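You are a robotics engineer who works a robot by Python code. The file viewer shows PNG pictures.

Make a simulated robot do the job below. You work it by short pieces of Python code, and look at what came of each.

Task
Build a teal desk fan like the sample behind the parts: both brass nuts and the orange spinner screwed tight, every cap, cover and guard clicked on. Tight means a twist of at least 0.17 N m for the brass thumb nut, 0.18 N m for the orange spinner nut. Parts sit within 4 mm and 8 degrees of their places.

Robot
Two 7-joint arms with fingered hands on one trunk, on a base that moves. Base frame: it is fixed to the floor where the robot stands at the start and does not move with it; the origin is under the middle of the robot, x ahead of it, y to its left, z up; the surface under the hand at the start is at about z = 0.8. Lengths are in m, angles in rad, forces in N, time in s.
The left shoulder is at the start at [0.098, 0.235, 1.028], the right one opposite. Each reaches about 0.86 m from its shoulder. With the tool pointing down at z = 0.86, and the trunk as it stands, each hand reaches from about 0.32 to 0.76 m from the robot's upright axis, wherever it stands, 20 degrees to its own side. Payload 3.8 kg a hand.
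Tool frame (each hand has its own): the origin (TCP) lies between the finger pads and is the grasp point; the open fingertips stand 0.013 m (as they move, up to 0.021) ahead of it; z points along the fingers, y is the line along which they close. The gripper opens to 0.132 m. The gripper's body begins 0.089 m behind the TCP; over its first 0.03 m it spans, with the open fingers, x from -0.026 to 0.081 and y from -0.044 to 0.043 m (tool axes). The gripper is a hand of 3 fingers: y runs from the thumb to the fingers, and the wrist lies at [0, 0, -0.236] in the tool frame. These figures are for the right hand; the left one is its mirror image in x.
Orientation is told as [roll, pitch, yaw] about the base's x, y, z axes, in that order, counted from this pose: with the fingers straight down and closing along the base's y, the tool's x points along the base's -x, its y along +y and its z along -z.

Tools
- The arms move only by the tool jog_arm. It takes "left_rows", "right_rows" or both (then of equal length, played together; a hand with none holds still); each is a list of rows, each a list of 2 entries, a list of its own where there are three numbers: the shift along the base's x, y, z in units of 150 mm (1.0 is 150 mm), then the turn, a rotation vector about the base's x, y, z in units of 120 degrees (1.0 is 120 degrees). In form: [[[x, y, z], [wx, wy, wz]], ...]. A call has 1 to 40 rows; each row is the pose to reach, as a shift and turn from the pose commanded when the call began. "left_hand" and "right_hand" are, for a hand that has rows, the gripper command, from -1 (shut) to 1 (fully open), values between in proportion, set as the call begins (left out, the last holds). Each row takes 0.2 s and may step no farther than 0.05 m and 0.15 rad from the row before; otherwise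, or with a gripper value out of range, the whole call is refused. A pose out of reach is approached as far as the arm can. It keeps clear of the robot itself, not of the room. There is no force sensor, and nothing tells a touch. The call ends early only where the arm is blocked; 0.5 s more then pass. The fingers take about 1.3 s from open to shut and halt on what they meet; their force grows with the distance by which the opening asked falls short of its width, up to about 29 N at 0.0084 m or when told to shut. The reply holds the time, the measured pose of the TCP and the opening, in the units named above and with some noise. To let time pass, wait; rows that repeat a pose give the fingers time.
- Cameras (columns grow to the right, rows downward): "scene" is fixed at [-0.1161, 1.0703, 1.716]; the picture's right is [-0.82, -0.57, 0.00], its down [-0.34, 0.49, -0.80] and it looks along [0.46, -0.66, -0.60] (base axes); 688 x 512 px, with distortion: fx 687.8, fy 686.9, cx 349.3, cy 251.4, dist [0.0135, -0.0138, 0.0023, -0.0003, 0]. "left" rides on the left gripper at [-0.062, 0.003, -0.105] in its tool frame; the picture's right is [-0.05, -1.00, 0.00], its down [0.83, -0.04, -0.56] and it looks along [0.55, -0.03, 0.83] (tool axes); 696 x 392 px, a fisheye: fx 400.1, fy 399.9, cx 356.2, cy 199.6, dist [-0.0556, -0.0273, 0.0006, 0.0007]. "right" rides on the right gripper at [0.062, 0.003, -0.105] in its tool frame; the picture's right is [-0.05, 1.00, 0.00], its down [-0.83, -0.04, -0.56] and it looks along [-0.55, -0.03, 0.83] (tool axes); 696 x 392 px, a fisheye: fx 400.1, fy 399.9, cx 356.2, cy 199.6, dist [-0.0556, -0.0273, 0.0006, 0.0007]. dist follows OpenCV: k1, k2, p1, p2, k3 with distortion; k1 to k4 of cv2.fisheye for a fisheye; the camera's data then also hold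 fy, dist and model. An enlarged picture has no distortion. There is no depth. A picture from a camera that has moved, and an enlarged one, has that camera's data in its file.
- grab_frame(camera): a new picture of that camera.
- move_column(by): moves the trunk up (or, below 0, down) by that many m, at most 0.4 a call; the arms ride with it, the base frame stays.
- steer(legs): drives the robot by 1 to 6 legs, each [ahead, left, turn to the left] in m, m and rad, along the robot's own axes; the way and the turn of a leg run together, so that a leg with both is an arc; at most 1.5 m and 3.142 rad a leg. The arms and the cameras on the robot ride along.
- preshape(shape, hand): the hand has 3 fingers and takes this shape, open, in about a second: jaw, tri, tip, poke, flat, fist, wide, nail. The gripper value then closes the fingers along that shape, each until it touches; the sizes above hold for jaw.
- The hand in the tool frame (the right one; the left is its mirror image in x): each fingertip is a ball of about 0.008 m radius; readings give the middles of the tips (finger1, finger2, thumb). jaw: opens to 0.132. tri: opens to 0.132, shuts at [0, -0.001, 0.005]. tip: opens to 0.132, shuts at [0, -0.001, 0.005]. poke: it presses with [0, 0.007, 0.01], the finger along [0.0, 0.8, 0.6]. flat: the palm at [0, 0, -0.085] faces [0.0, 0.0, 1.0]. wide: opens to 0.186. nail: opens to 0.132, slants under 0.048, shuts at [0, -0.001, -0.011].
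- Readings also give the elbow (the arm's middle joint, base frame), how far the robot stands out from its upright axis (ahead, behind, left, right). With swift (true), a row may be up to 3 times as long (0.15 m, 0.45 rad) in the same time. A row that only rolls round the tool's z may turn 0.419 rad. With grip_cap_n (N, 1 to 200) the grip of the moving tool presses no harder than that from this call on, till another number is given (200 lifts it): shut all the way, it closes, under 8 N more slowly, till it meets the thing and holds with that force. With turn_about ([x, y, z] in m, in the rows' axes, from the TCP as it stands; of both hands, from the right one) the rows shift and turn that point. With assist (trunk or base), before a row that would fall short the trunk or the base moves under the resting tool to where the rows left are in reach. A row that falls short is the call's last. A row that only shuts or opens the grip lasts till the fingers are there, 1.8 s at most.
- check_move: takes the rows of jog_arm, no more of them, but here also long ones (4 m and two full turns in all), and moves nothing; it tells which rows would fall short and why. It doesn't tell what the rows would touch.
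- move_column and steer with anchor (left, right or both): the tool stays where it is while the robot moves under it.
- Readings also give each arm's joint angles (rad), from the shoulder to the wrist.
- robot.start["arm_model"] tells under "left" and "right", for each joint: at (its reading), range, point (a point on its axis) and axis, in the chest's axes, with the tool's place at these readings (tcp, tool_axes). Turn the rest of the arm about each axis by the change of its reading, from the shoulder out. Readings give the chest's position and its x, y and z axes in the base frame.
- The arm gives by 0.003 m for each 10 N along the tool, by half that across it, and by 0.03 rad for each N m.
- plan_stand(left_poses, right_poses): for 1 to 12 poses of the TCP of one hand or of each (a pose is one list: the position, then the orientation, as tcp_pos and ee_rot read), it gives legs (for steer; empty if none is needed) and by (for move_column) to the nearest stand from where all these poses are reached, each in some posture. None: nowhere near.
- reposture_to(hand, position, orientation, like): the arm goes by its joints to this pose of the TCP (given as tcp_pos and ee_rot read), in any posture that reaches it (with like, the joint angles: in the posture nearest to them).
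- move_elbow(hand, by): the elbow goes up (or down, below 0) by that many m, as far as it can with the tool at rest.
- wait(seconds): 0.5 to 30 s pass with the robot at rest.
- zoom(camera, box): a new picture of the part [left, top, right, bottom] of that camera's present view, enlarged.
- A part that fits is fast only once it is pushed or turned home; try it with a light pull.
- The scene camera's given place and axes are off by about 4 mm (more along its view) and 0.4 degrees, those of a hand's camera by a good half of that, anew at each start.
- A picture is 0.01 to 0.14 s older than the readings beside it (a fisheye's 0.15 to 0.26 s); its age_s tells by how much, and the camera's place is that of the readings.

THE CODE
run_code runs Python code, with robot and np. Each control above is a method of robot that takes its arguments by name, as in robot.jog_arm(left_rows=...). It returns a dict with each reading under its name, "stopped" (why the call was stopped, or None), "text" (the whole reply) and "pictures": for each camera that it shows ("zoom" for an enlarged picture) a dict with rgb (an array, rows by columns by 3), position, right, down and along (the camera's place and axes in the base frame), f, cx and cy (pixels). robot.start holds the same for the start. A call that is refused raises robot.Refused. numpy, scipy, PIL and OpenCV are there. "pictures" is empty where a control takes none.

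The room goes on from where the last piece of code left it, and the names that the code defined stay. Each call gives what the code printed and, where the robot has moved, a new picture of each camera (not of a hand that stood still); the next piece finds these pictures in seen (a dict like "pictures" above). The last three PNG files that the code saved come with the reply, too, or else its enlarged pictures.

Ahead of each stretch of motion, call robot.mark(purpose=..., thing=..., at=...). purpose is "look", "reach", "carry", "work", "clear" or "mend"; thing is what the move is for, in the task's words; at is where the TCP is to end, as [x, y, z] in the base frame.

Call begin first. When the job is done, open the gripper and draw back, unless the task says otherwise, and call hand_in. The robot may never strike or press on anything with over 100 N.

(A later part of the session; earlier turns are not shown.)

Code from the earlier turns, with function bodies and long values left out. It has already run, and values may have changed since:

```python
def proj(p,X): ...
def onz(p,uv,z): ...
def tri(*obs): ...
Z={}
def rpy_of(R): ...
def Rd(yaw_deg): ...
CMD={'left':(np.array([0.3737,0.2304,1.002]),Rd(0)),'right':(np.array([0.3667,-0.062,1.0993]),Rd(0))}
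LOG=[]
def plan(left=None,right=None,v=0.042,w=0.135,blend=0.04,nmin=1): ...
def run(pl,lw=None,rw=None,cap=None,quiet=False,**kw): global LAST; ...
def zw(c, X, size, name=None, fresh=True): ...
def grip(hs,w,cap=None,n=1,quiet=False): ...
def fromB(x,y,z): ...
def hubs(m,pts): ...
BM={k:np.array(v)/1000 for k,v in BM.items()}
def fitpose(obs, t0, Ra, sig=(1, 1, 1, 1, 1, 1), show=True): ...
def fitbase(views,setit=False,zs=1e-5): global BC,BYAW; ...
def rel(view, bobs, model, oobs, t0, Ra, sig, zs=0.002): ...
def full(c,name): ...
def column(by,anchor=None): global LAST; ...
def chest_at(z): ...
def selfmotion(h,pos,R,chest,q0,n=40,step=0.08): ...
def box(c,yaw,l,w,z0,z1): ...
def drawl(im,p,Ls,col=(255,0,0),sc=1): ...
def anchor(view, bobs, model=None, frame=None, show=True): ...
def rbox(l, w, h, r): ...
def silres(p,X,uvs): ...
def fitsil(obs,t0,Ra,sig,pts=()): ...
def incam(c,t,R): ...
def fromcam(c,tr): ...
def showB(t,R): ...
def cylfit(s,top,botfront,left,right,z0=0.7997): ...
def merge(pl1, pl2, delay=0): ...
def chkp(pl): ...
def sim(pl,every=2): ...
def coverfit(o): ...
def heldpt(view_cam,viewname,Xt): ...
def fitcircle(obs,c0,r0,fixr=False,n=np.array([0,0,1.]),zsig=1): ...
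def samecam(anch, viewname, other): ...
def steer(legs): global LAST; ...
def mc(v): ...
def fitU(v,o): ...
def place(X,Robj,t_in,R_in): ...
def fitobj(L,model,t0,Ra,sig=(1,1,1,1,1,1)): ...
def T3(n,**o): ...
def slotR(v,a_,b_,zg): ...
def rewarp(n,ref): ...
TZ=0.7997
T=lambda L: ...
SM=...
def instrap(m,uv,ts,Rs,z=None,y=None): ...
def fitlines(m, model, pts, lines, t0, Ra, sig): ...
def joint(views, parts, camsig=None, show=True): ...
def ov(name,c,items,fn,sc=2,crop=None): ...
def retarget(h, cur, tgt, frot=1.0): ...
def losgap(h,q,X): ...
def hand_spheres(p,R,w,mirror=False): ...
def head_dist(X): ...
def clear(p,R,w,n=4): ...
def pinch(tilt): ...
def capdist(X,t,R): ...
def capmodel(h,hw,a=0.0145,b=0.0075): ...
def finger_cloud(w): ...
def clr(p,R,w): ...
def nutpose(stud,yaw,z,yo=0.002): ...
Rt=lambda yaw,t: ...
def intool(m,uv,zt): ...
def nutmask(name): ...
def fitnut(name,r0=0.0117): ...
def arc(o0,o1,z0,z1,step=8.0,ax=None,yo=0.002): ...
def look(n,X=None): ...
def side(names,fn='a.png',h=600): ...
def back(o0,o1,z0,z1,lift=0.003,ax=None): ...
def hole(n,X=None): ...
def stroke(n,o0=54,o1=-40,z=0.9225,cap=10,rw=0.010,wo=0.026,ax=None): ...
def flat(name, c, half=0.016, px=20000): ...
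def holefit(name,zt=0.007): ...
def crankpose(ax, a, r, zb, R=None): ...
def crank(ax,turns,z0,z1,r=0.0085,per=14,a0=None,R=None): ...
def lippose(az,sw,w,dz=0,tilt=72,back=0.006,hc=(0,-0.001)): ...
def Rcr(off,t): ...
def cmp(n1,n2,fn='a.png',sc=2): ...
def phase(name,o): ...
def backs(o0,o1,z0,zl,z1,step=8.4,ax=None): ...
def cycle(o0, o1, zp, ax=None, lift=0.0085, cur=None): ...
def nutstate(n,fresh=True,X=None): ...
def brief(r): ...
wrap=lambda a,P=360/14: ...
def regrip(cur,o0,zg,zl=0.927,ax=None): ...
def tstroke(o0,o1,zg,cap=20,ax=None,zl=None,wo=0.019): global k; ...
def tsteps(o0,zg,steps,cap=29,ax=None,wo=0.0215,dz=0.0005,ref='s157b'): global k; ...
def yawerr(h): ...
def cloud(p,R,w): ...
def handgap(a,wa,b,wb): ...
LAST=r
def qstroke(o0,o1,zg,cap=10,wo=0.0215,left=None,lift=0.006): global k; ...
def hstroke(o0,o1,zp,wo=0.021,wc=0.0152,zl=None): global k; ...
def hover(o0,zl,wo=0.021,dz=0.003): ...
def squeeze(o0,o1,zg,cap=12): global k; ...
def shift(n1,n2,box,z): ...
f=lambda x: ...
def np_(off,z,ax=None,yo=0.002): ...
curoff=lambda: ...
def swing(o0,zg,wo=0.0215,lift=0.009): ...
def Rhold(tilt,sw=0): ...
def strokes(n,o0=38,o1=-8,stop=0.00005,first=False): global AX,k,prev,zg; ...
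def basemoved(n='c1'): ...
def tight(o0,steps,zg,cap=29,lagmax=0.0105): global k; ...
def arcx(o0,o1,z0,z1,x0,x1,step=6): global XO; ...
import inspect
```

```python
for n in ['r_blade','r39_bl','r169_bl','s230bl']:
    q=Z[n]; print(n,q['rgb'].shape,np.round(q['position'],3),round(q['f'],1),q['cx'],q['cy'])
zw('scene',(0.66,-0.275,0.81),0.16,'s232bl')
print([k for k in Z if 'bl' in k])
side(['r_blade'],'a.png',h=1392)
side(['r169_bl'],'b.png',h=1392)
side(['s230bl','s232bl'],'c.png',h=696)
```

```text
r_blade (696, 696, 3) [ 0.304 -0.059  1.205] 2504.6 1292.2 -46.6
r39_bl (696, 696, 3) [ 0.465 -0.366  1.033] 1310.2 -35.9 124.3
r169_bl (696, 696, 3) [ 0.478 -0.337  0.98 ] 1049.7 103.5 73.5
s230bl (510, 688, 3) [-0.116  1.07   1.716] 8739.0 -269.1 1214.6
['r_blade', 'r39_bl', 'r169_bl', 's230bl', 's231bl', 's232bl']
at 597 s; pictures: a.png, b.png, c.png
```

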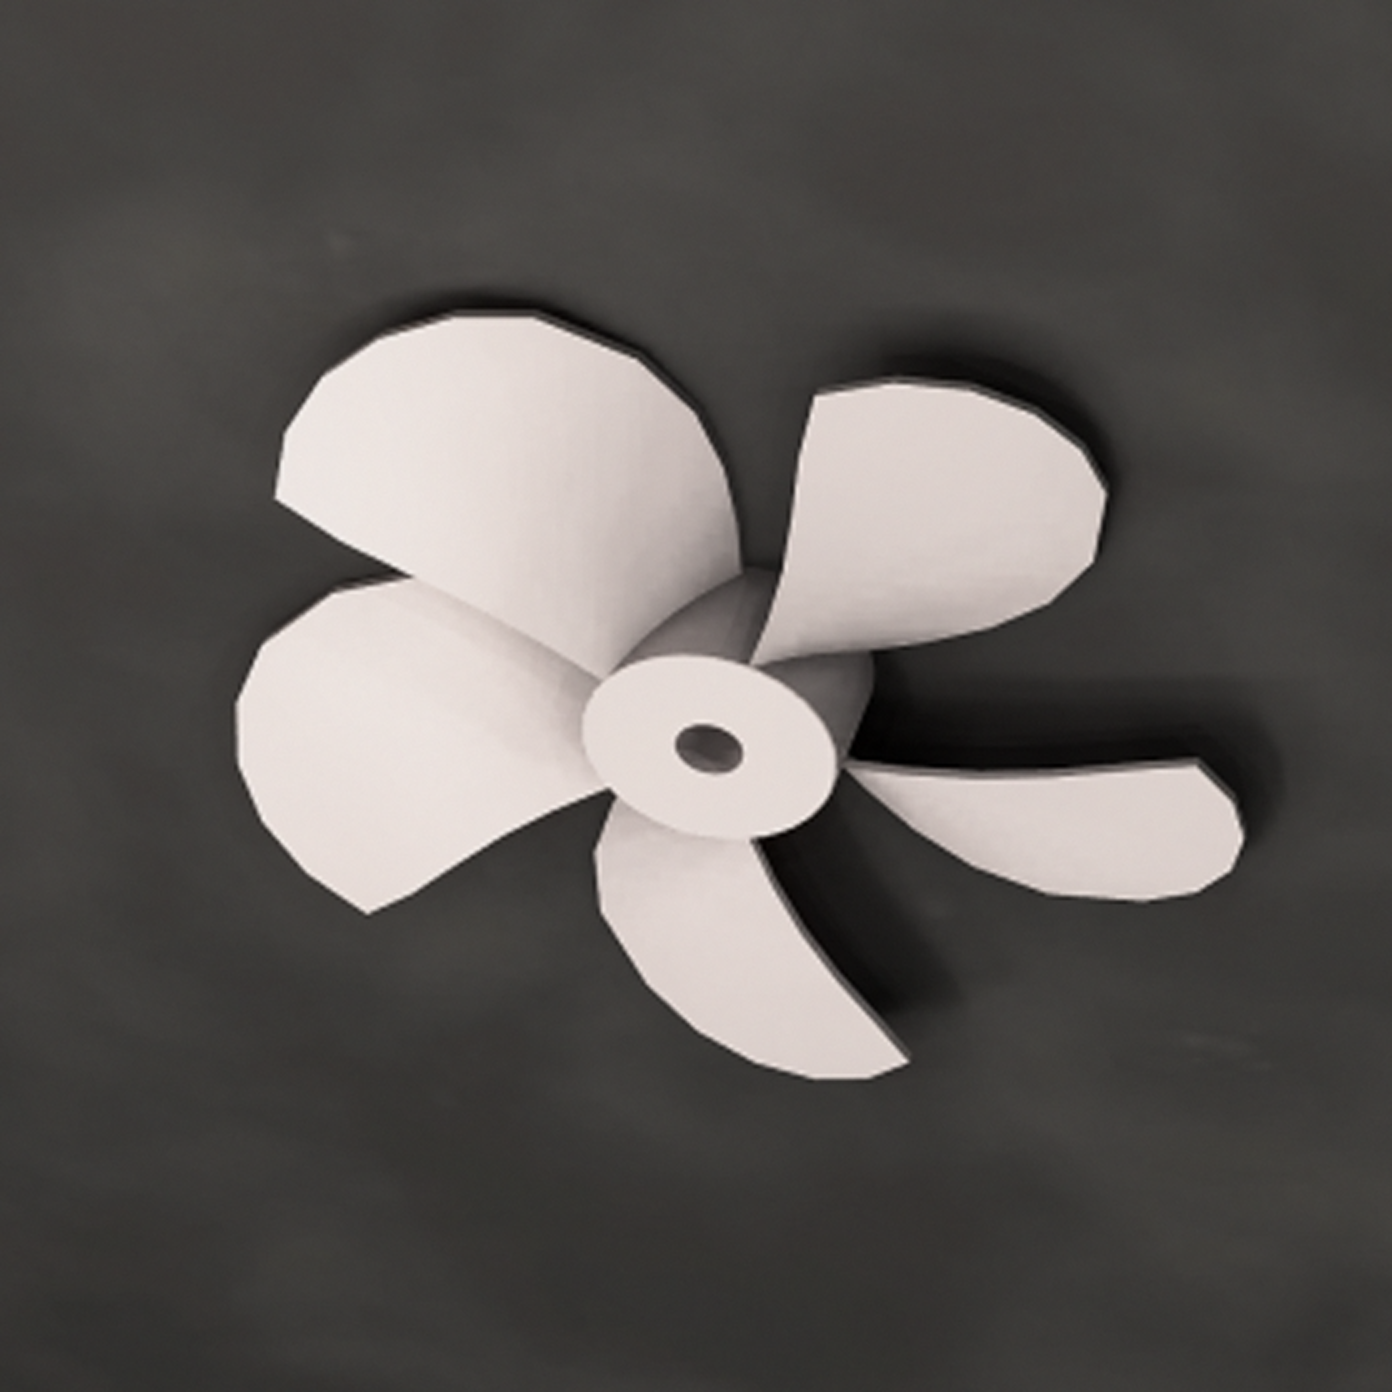

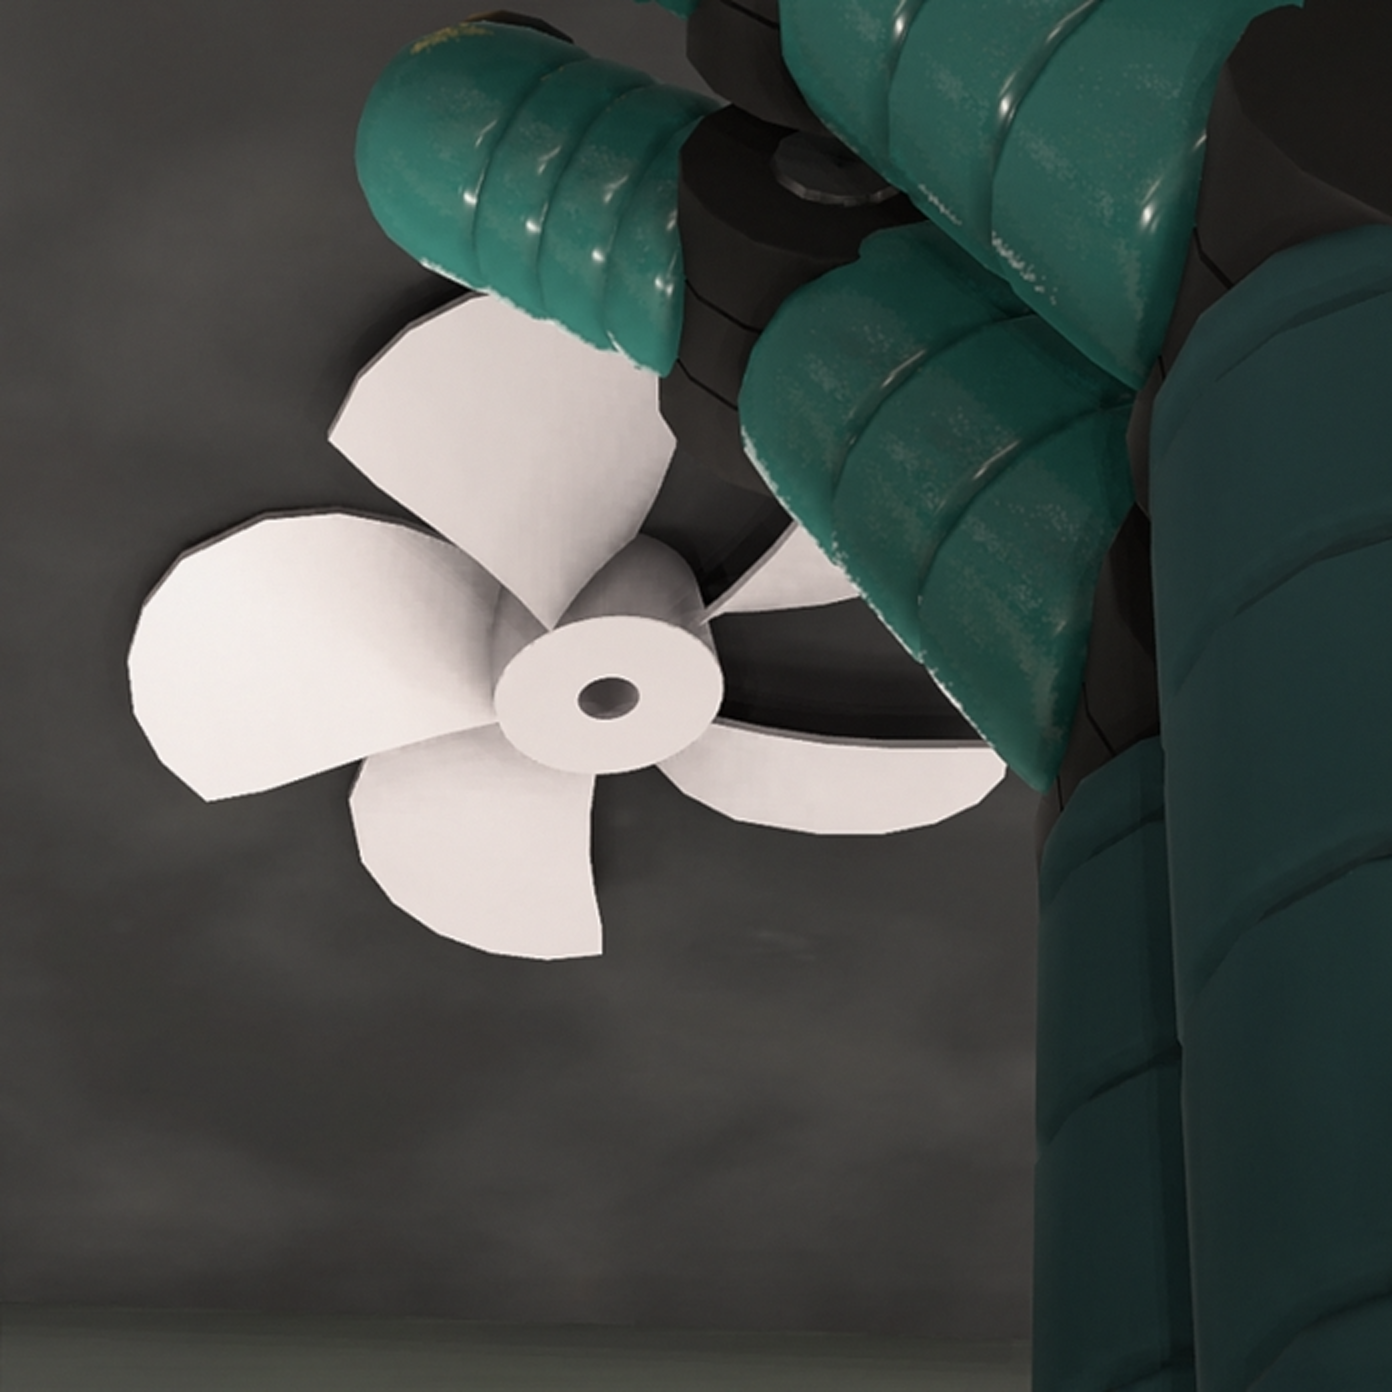

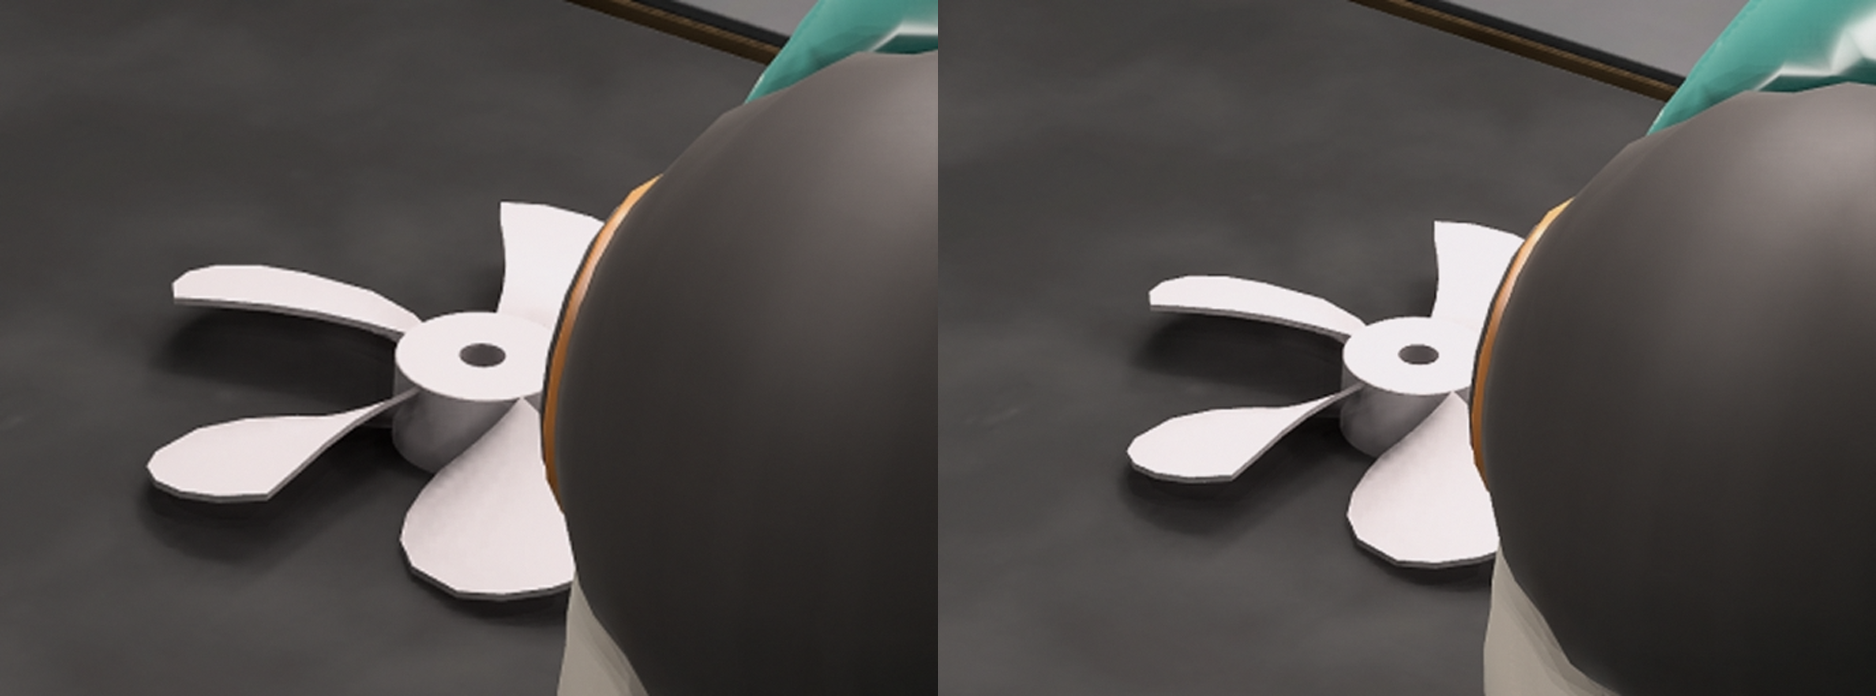

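```python
from scipy.optimize import least_squares
s2=lambda u,v:((u+0.5)/2-0.5,(v+0.5)/2-0.5)
ss=lambda u,v:(u*510/696,v*510/696)
print(tri((Z['r_blade'],s2(709,748)),(Z['r169_bl'],s2(609,698)),(Z['s230bl'],ss(482,355)),(Z['r39_bl'],((871-600)*696/600,288*696/600))))
W={0:[(276,497),(285,434),(322,377),(378,340),(455,317),(537,317),(637,358),(694,410),(724,468)],
   1:[(815,396),(895,381),(972,390),(1035,416),(1083,452),(1105,493),(1095,560),(1048,603),(980,632)],
   2:[(1196,766),(1233,803),(1243,839),(1231,870),(1196,893),(1143,901),(1045,893),(970,866),(915,831)],
   3:[(908,1061),(870,1078),(812,1078),(752,1060),(694,1026),(646,982),(601,910),(595,852)],
   4:[(367,914),(308,875),(262,820),(238,760),(237,703),(262,646),(333,593),(410,578)]}
RH={0:(606,680),1:(752,665),2:(845,766)}
p=Z['r_blade']
c0=onz(p,s2(709,748),0.816); print(c0)
for k in W:
    X=onz(p,s2(*W[k][0]),0.813); print(k,np.round(np.hypot(*(X-c0)[:2]),4),np.degrees(np.arctan2(*(X-c0)[1::-1])))
def f(x):
    c=x[:2]; out=list((proj(p,[*c,x[2]])[0]-s2(709,748))*3)
    out.append((x[2]-0.8157)*1e5)
    V=x[3:].reshape(-1,3)
    for k in W:
        for j,uv in enumerate(W[k]):
            a=V[j,1]-k*np.radians(72)
            out+=list(proj(p,[c[0]+V[j,0]*np.cos(a),c[1]+V[j,0]*np.sin(a),V[j,2]])[0]-s2(*uv))
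    for k in RH:
        a=V[9,1]-k*np.radians(72)
        out+=list(proj(p,[c[0]+V[9,0]*np.cos(a),c[1]+V[9,0]*np.sin(a),V[9,2]])[0]-s2(*RH[k]))
    return np.array(out)
V0=[]
for uv in W[0]+[RH[0]]:
    X=onz(p,s2(*uv),0.81)-c0; V0+=[np.hypot(*X[:2]),np.arctan2(X[1],X[0]),0.81]
s=least_squares(f,np.r_[c0,V0],x_scale=0.001); print(np.round(s.x[:3],4),np.abs(s.fun).max())
WV=s.x[3:].reshape(-1,3)
for v in WV: print(round(v[0]*1000,1),round(np.degrees(v[1]),1),round((v[2]-TZ)*1000,1))
hubo=[(583,727),(660,656),(760,665),(836,765),(750,839),(620,795)]
print([round(np.linalg.norm(onz(p,s2(*u),s.x[2])-s.x[:3])*1000,1) for u in hubo])
print([round(np.linalg.norm(onz(p,s2(*u),s.x[2])-s.x[:3])*1000,2) for u in [(675,745),(743,752),(705,724),(713,773)]])
```

```text
(array([ 0.6581, -0.2734,  0.8156]), array([0.0016, 0.0035, 0.0032, 0.0038]))
[ 0.6587 -0.2749  0.816 ]
0 0.05 -132.8297975816042
1 0.049 153.96078710693868
2 0.0499 80.56029728031233
3 0.0511 9.09625814826137
4 0.0514 -61.221643173324686
[ 0.6591 -0.275   0.8157] 3.1727227295501734
50.2 -134.1 14.2
53.7 -141.2 12.4
55.4 -148.8 10.5
55.3 -156.0 8.7
53.6 -163.4 6.9
50.2 -170.6 5.0
42.7 179.9 3.9
35.2 173.8 3.4
27.4 170.4 3.6
13.5 -141.1 15.9
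[np.float64(13.0), np.float64(13.2), np.float64(14.0), np.float64(13.0), np.float64(13.2), np.float64(12.8)]
[np.float64(3.58), np.float64(3.43), np.float64(3.48), np.float64(3.54)]
at 597 s; pictures: none, as the robot has not moved
```

```python
BL=np.array([0.6591,-0.2750]); BLA=-134.1   # azimuth of a wing's leading corner
rr=[13,20,27.4,35.2,42.7,50.2,53.7,55.4]
le=[-141,-141.5,-141,-139.5,-137,-134.1,-141.2,-148.8]; lz=[15.9,15.7,15.5,15.4,15.1,14.2,12.4,10.5]
te=[-189,-190,-189.6,-186.2,-180.1,-170.6,-163.4,-156]; tz=[3.3,3.4,3.6,3.4,3.9,5.0,6.9,8.7]
pts=[]
for r in np.arange(13,55.5,0.7):
    a,b,c,d=[np.interp(r,rr,v) for v in(le,te,lz,tz)]
    for t in np.linspace(0,1,30):
        for k in range(5):
            an=np.radians(a+(b-a)*t-BLA+72*k); pts.append([r*np.cos(an),r*np.sin(an),c+(d-c)*t])
WP=np.array(pts)/1000      # wing points, leading corner at azimuth 0
from scipy.spatial import cKDTree
T=cKDTree(WP)
def wclear(yaw,zt,w,yo=0.002):
    R=Rd(yaw); p=np.array([0,0,zt])-R@[0,yo,0]; m=(9,'')
    for nm,c,r in finger_cloud(w):
        X=p+R@c; d,i=T.query(X)
        if r<0.002 and np.hypot(*(WP[i]-X)[:2])<0.0008 and X[2]<WP[i][2]: d=-d
        m=min(m,(round((d-r)*1000,1),nm))
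    return m
for yaw in range(0,72,4):
    print(yaw,[(zt,wclear(yaw,zt/1000,0.027),wclear(yaw,zt/1000,0.0215)) for zt in(20,22)])
S0=np.array([0.329,0,0.93])
for k,q in Z.items():
    try:
        uv=proj(q,S0)[0]; H,Wd=q['rgb'].shape[:2]; d=S0-q['position']
        if 100<uv[0]<Wd-100 and 100<uv[1]<H-100 and q['position'][1]<0.9: print(k,np.round(q['position'],2),round(q['f']/np.linalg.norm(d)))
    except Exception as e: pass
```

```text
0 [(20, (-7.2, 'f-tip'), (-6.4, 'f-tip')), (22, (-5.5, 'f-tip'), (-4.8, 'f-tip'))]
4 [(20, (-7.6, 'f-tip'), (-7.3, 'f-tip')), (22, (-6.3, 'f-tip'), (-5.6, 'f-tip'))]
8 [(20, (-7.7, 'thtip'), (-7.8, 'f+tip')), (22, (-6.5, 'f-tip'), (-6.4, 'f-tip'))]
12 [(20, (-7.8, 'f+tip'), (-7.2, 'f+tip')), (22, (-6.5, 'thtip'), (-6.6, 'f+tip'))]
16 [(20, (-7.3, 'f+tip'), (-6.1, 'f+tip')), (22, (-6.6, 'f+tip'), (-5.8, 'f+tip'))]
20 [(20, (-6.0, 'f+tip'), (-4.7, 'f+tip')), (22, (-5.6, 'f+tip'), (-4.5, 'f+tip'))]
24 [(20, (-4.4, 'f+tip'), (-3.3, 'f+tip')), (22, (-4.2, 'f+tip'), (-3.2, 'f+tip'))]
28 [(20, (-2.9, 'f+tip'), (-1.9, 'f+tip')), (22, (-2.7, 'f+tip'), (-1.8, 'f+tip'))]
32 [(20, (-1.6, 'f-nail'), (-1.3, 'f-nail')), (22, (-1.9, 'f+nail'), (-0.5, 'f+tip'))]
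36 [(20, (-2.5, 'f-nail'), (-2.1, 'f-nail')), (22, (-0.6, 'f-nail'), (-0.3, 'f-nail'))]
40 [(20, (-0.4, 'f-tip'), (-0.2, 'thnail')), (22, (-1.6, 'f-nail'), (-1.3, 'f-nail'))]
44 [(20, (-1.2, 'f-tip'), (-1.5, 'thnail')), (22, (-2.5, 'f-nail'), (-2.1, 'f-nail'))]
48 [(20, (-2.1, 'f-tip'), (-2.3, 'thnail')), (22, (-0.4, 'f-tip'), (-0.1, 'thnail'))]
52 [(20, (-2.9, 'f-tip'), (-2.3, 'f-tip')), (22, (-1.2, 'f-tip'), (-1.5, 'thnail'))]
56 [(20, (-3.8, 'f-tip'), (-3.1, 'f-tip')), (22, (-2.1, 'f-tip'), (-1.5, 'f-tip'))]
60 [(20, (-4.6, 'f-tip'), (-3.9, 'f-tip')), (22, (-2.9, 'f-tip'), (-2.3, 'f-tip'))]
64 [(20, (-5.5, 'f-tip'), (-4.8, 'f-tip')), (22, (-3.8, 'f-tip'), (-3.1, 'f-tip'))]
68 [(20, (-6.3, 'f-tip'), (-5.6, 'f-tip')), (22, (-4.6, 'f-tip'), (-4.0, 'f-tip'))]
l_s3 [0.44 0.23 1.11] 3495
r_samp [ 0.3  -0.06  1.21] 3383
l86 [0.33 0.43 0.84] 905
l113 [0.33 0.43 0.84] 1780
l114 [0.33 0.43 0.84] 1821
l124 [0.33 0.44 0.84] 2875
l124f [0.33 0.44 0.84] 902
l169 [0.25 0.39 0.93] 2044
l177 [0.25 0.39 0.9 ] 1913
l188 [0.25 0.39 0.9 ] 1294
l191 [0.25 0.39 0.9 ] 1291
l192 [0.24 0.38 0.9 ] 1314
l216f [0.24 0.38 0.9 ] 1026
at 597 s; pictures: none, as the robot has not moved
```

```python
side(['r_samp','l_s3'],'a.png',h=940)
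side(['l124'],'b.png',h=1100)
print(Z['r_samp']['rgb'].shape,Z['l124']['rgb'].shape, type(SM))
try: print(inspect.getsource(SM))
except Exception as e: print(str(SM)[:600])
```

```text
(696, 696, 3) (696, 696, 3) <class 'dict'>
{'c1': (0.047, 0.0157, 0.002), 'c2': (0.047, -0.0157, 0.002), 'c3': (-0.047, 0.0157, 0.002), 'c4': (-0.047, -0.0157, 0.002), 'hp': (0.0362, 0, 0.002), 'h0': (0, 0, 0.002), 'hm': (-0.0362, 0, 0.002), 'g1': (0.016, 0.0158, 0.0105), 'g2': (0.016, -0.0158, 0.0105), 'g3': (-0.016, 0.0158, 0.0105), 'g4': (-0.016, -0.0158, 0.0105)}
at 597 s; pictures: a.png, b.png
```

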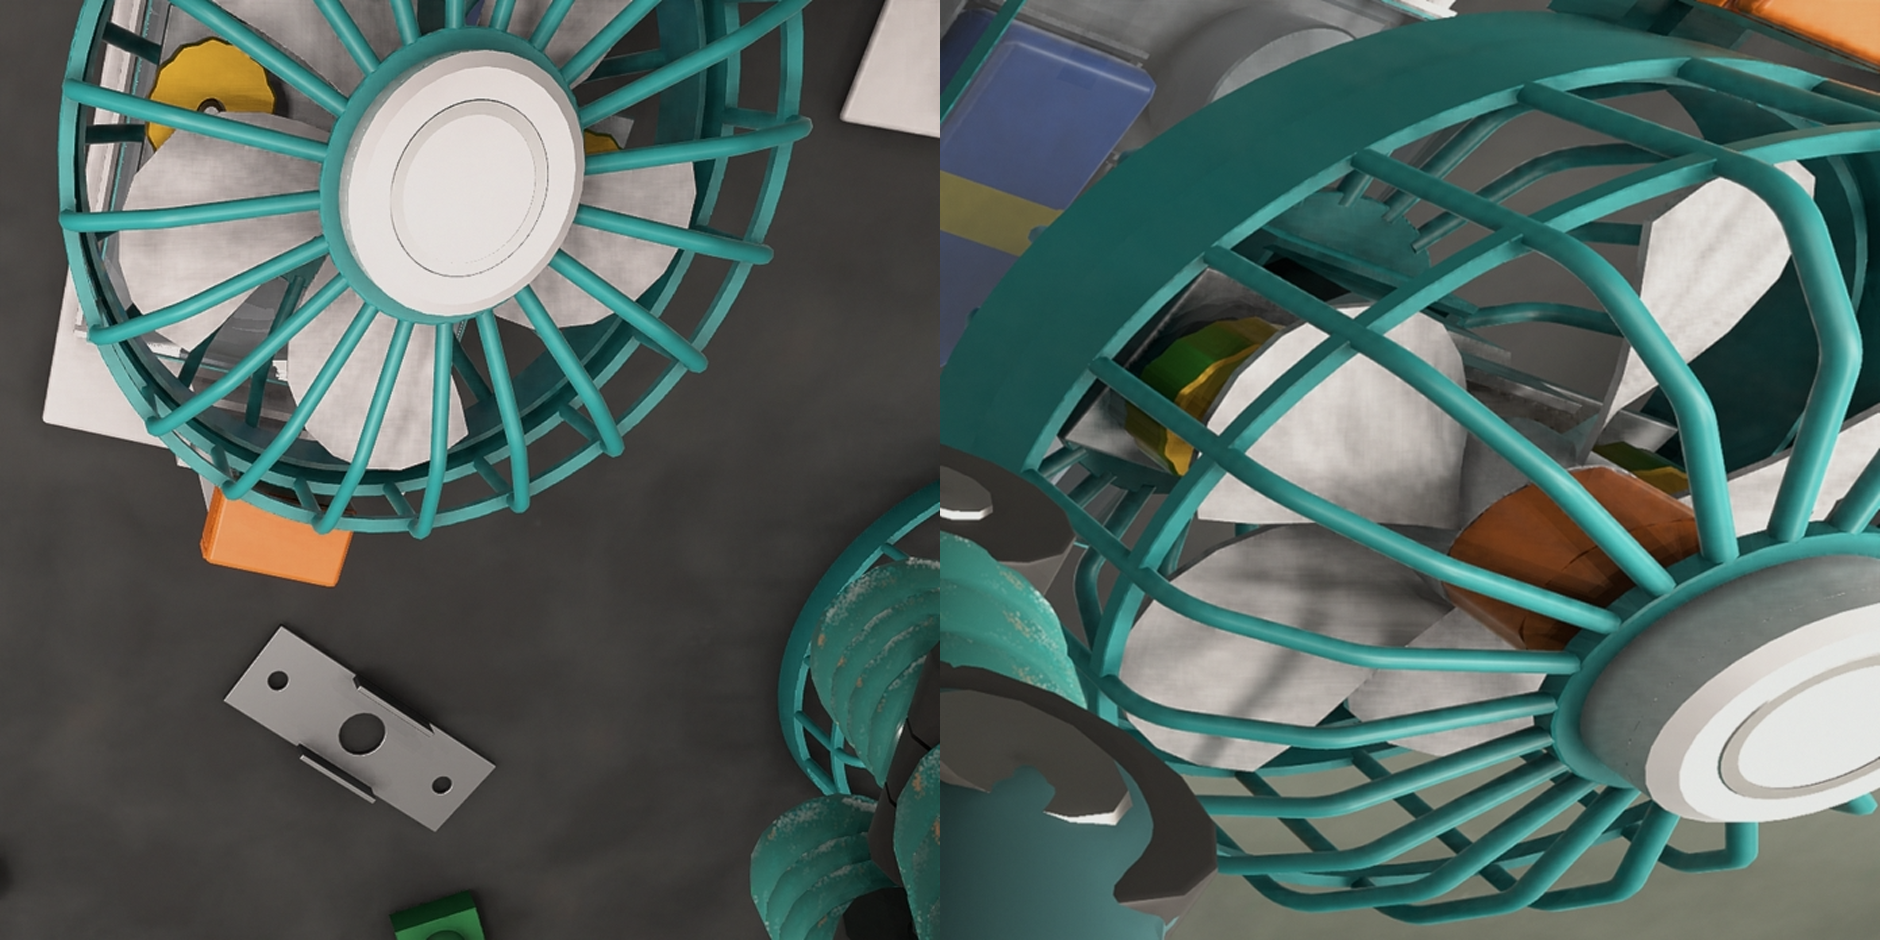

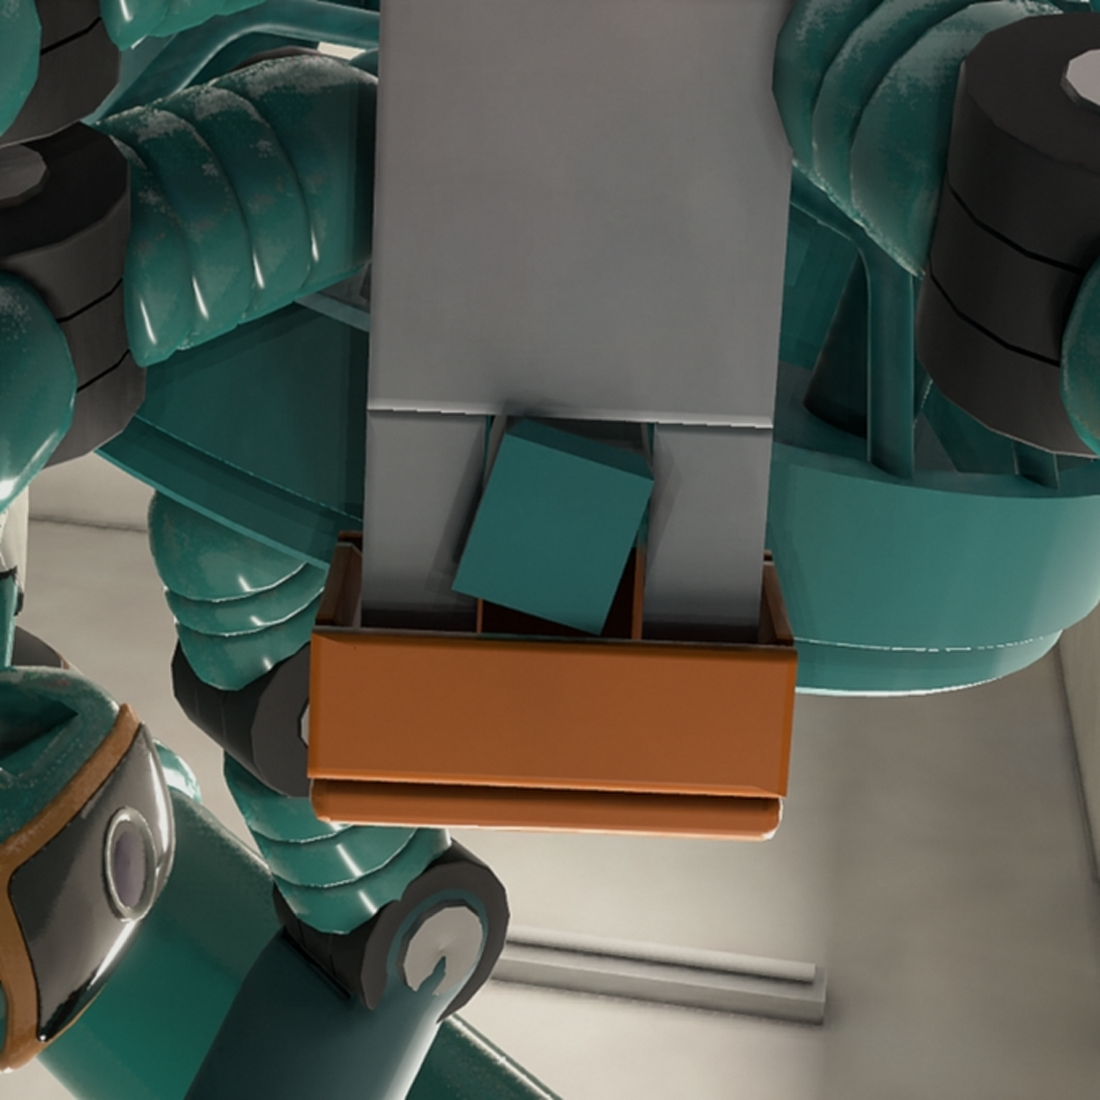

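```python
p=Z['r_samp']; k=696/940
cs=onz(p,(467*k,187*k),0.974); print('badge',cs)
for uv in[(183,353),(468,432)]:
    X=onz(p,(uv[0]*k,uv[1]*k),0.9342); print(X,np.hypot(*(X-cs)[:2]),np.degrees(np.arctan2(*(X-cs)[1::-1])))
X=onz(p,(211*k,107*k),0.9133); print('stud',X,np.degrees(np.arctan2(*(X-cs)[1::-1])))
X=onz(p,(277*k,545*k),0.914); print('cap',X,np.degrees(np.arctan2(*(X-cs)[1::-1])))
print({k:v for k,v in BM.items()} if len(str(BM))<1500 else list(BM))
zw('scene',(0.329,0.0,0.86),0.22,'s233sa'); zw('scene',(0.287,0.23,0.86),0.22,'s233me'); side(['s233sa','s233me'],'a.png',h=696)
print(robot.plan_stand(right_poses=[[0.659,-0.275,0.82,*rpy_of(Rd(-25))]])['text'])
for t,c in[(l[0]['t'],l[0].get('chest position')) for l in LOG][::1]:
    pass
prev=None
for l,c in LOG:
    ch=l.get('chest position')
    if ch and (prev is None or abs(ch[2]-prev)>0.02): print(l['t'],ch,l['chest axes'][0],np.round(c['right'][0],3),np.round(c['left'][0],3)); prev=ch[2]
```

```text
badge [ 0.3266 -0.0012  0.974 ]
[ 0.3564 -0.044   0.9342] 0.052154940366218 -55.11445118565041
[0.3746 0.0136 0.9342] 0.050286782734363995 17.190416373709656
stud [ 0.3163 -0.0367  0.9133] -106.18838592097461
cap [ 0.4028 -0.022   0.914 ] -15.242948436380933
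['pegL', 'pegR', 'rim1', 'rim2', 'rim3', 'rim4', 'pk1', 'pk2', 'pk3', 'pk4', 'bt1', 'bt2', 'bt3', 'bt4', 'sRa', 'sRb', 'sRc', 'sRd', 'sLa', 'sLb', 'sLc', 'sLd', 'sh', 'cv1', 'cv2', 'cv3', 'cv4', 'pl1', 'pl2', 'pl3', 'pl4', 'uLf', 'uLn', 'uLi', 'uLp', 'uRf', 'uRn', 'uRfi', 'uRni']
legs: [[0.075, 0.0, 0.0], [0.0, 0.0, 0.262]]
by: -0.1
2.9 [0.0503, -0.0006, 1.0275] [0.8594, 0.0, -0.5113] [ 0.559 -0.124  0.89 ] [0.707 0.042 0.904]
41.3 [0.0375, 0.0003, 1.0885] [0.9047, 0.0, -0.4261] [ 0.57  -0.09   0.875] [0.44 0.43 0.93]
43.2 [-0.0103, -0.0002, 1.1777] [0.9877, 0.0, -0.1563] [ 0.57  -0.09   0.935] [0.44 0.43 0.93]
at 597 s; pictures: scene, a.png
```

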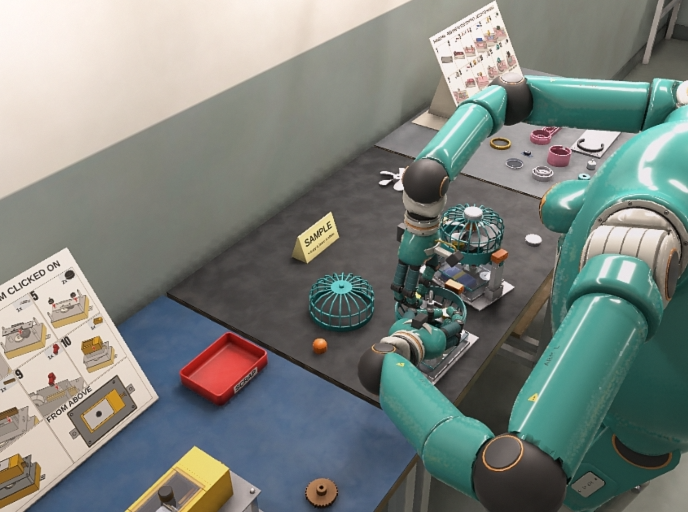

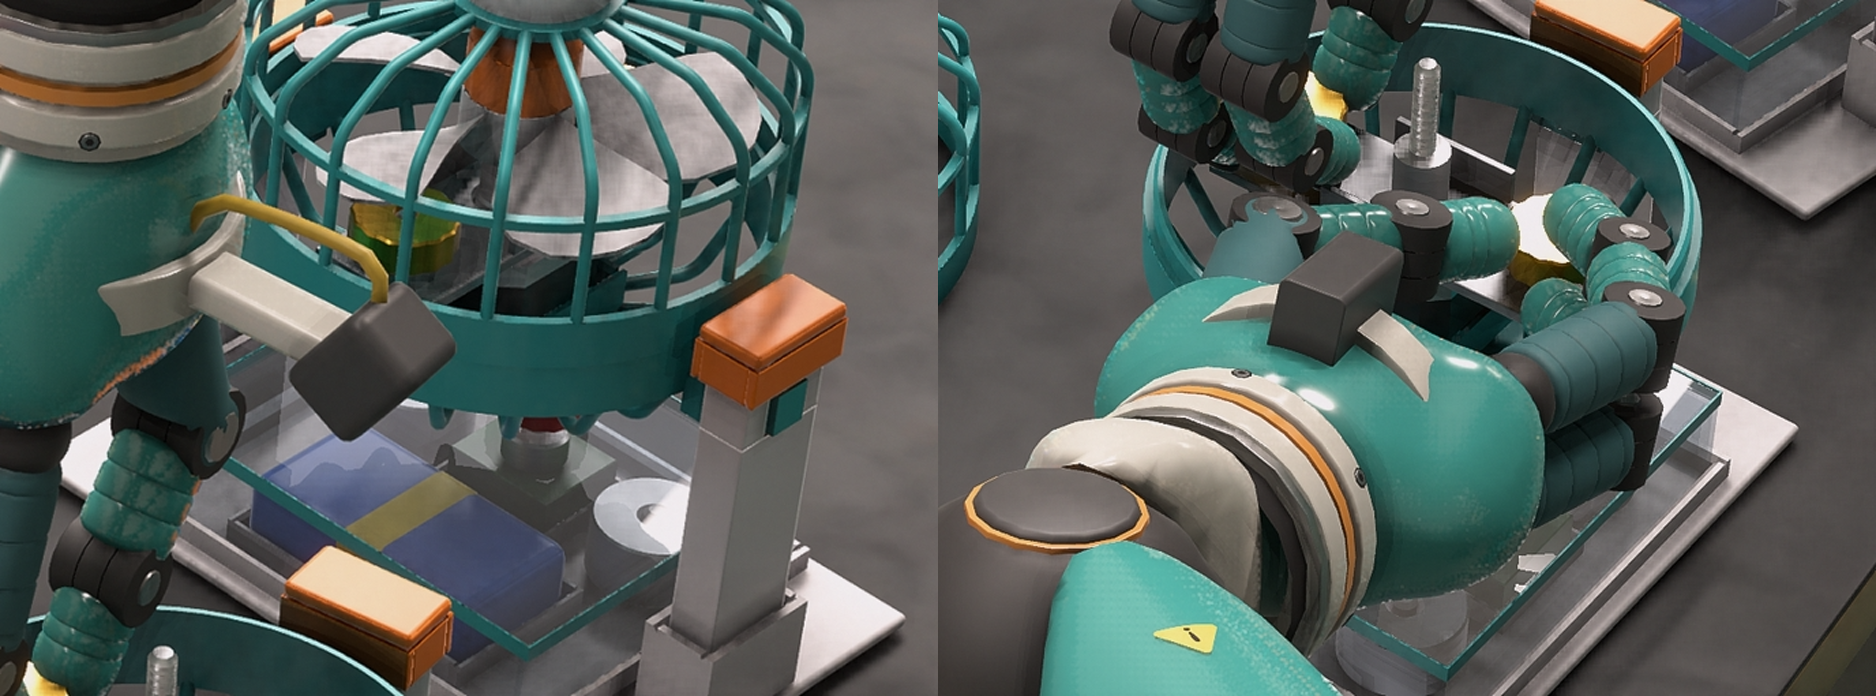

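```python
robot.mark(purpose='clear',thing='brass thumb nut',at=[0.329,0.225,0.96])
r=grip(['right'],0.0245,cap=40,quiet=True); brief(r); print(r['right_fingertips'])
pR,RR=CMD['right']; pL,RL=CMD['left']
LV=(np.array([0.250,0.315,0.963]),RL)
pl=plan(left=[(pL+[0,0,0.018],RL),LV],right=[(pR+[-0.002,0,0.045],RR)],v=0.02,blend=0.01)
for a,b in zip(pl['left'],pl['right']): print(np.round(a[0],4),np.round(b[0],4),handgap(a,0.004,b,0.0245))
zw('left',fromB(0.03,0,0.92),0.12,'l234'); side(['l234'],'a.png',h=696)
```

```text
t 598.0 None errR [-4.8 -0.4 -0.5] errL [-1.2 -0.   1.4] w 0.0238 0.0045
[[0.0121, 0.0138, 0.0027], [-0.0122, 0.0221, 0.005], [-0.0001, -0.0169, 0.0034]]
[0.254  0.2613 0.9311] [0.3292 0.2247 0.9201] 19.8
[0.2538 0.2645 0.944 ] [0.3288 0.2247 0.9286] 21.1
[0.2525 0.2808 0.9513] [0.3283 0.2247 0.9398] 33.0
[0.2513 0.2979 0.9571] [0.3278 0.2247 0.9511] 44.4
[0.2503 0.3107 0.9615] [0.3274 0.2247 0.9595] 51.8
[0.25  0.315 0.963] [0.3273 0.2247 0.9623] 54.6
at 598 s; pictures: scene, right, a.png
```

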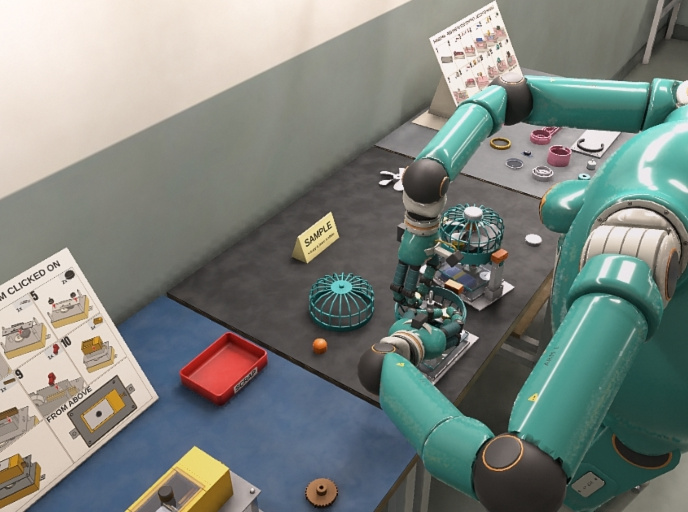

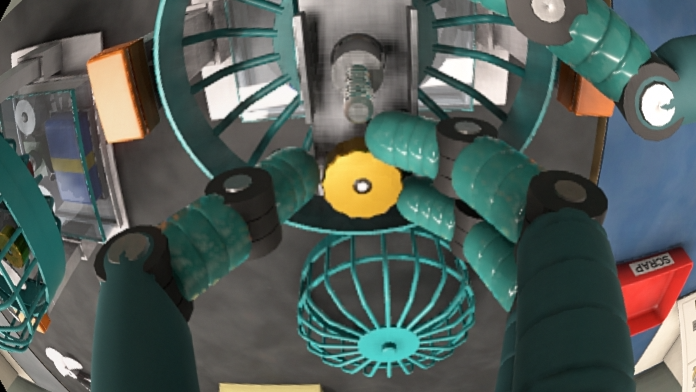

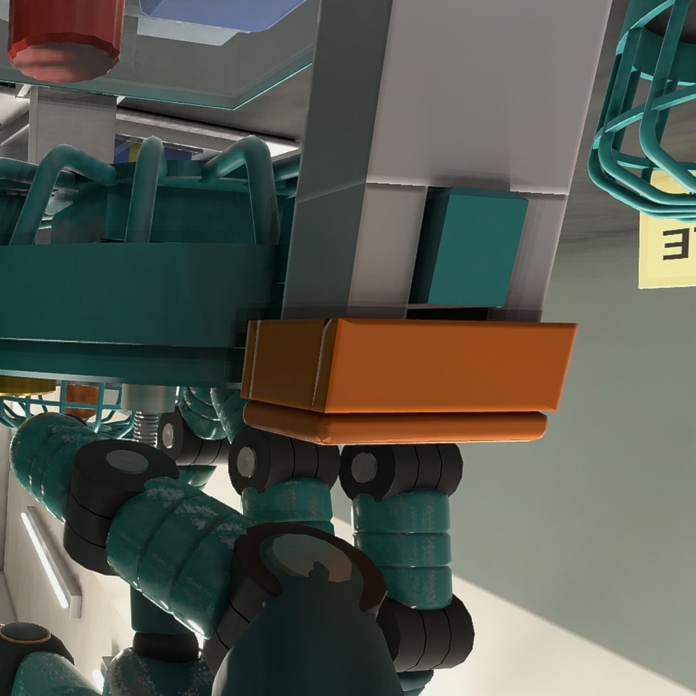

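```python
pl=plan(left=[(pL+[0,0,0.018],RL),LV],right=[(pR+[-0.003,0,0.008],RR),(pR+[-0.003,0,0.05],RR)],v=0.02,blend=0.008)
r=run(pl); 
zw('left',fromB(0,0,0.93),0.14,'l235'); zw('right',fromB(0,0,0.92),0.15,'r235'); side(['l235','r235'],'a.png',h=696)
pR,RR=CMD['right']
pl=plan(right=[((0.42,0.16,1.0),Rd(-10)),((0.55,-0.08,1.0),Rd(-20)),((0.615,-0.265,0.975),Rd(-27))],blend=0.08)
sim(pl,3); chkp(pl)
```

```text
t 599.7 stopped None
  left [0.2488 0.3165 0.9652] err mm [-1.2  1.5  2.2] rpy [-0.4 71.7 94.3] rerr [ 0.005 -0.002 -0.004] w 0.0041 elbow [-0.0378, 0.6232, 1.1458]
     q [-0.335, 1.463, 0.059, 2.058, -0.442, 1.026, -0.209] tips [[-0.013, 0.0101, 0.005], [0.0122, 0.01, 0.0045], [-0.0006, -0.0112, 0.0046]]
  right [0.3223 0.2233 0.9683] err mm [-4.  -1.4  1. ] rpy [ 0.   0.  -5.7] rerr [ 0.     0.    -0.006] w 0.0255 elbow [0.3221, -0.0739, 1.2121]
     q [1.843, 0.147, -1.306, 1.435, 1.632, -1.536, 0.188] tips [[0.0117, 0.0202, 0.0044], [-0.0112, 0.02, 0.0045], [0.0, -0.0221, 0.0044]]
0  r [0.334 0.219 0.97 ] el [ 0.32 -0.08  1.21] e0 gap 0.13
3  r [0.419 0.147 0.996] el [ 0.33 -0.14  1.22] e0 gap 0.24
6  r [0.485 0.04  1.   ] el [ 0.33 -0.22  1.22] e0 gap 0.34
9  r [ 0.542 -0.071  0.998] el [ 0.32 -0.27  1.22] e0 gap 0.45
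12  r [ 0.587 -0.187  0.986] el [ 0.31 -0.3   1.21] e0 gap 0.48
15  r [ 0.615 -0.265  0.975] el [ 0.32 -0.29  1.21] e0 gap 0.48
{'right': [1.63, 0.78, -1.3, 0.62, 1.63, -1.58, -0.92]}
16 rows: every row is in reach
right fingertips at the last pose, as now bent (base frame): [[0.612, -0.243, 0.969], [0.633, -0.254, 0.969], [0.603, -0.286, 0.97]]
at 600 s; pictures: scene, right, left, a.png
```

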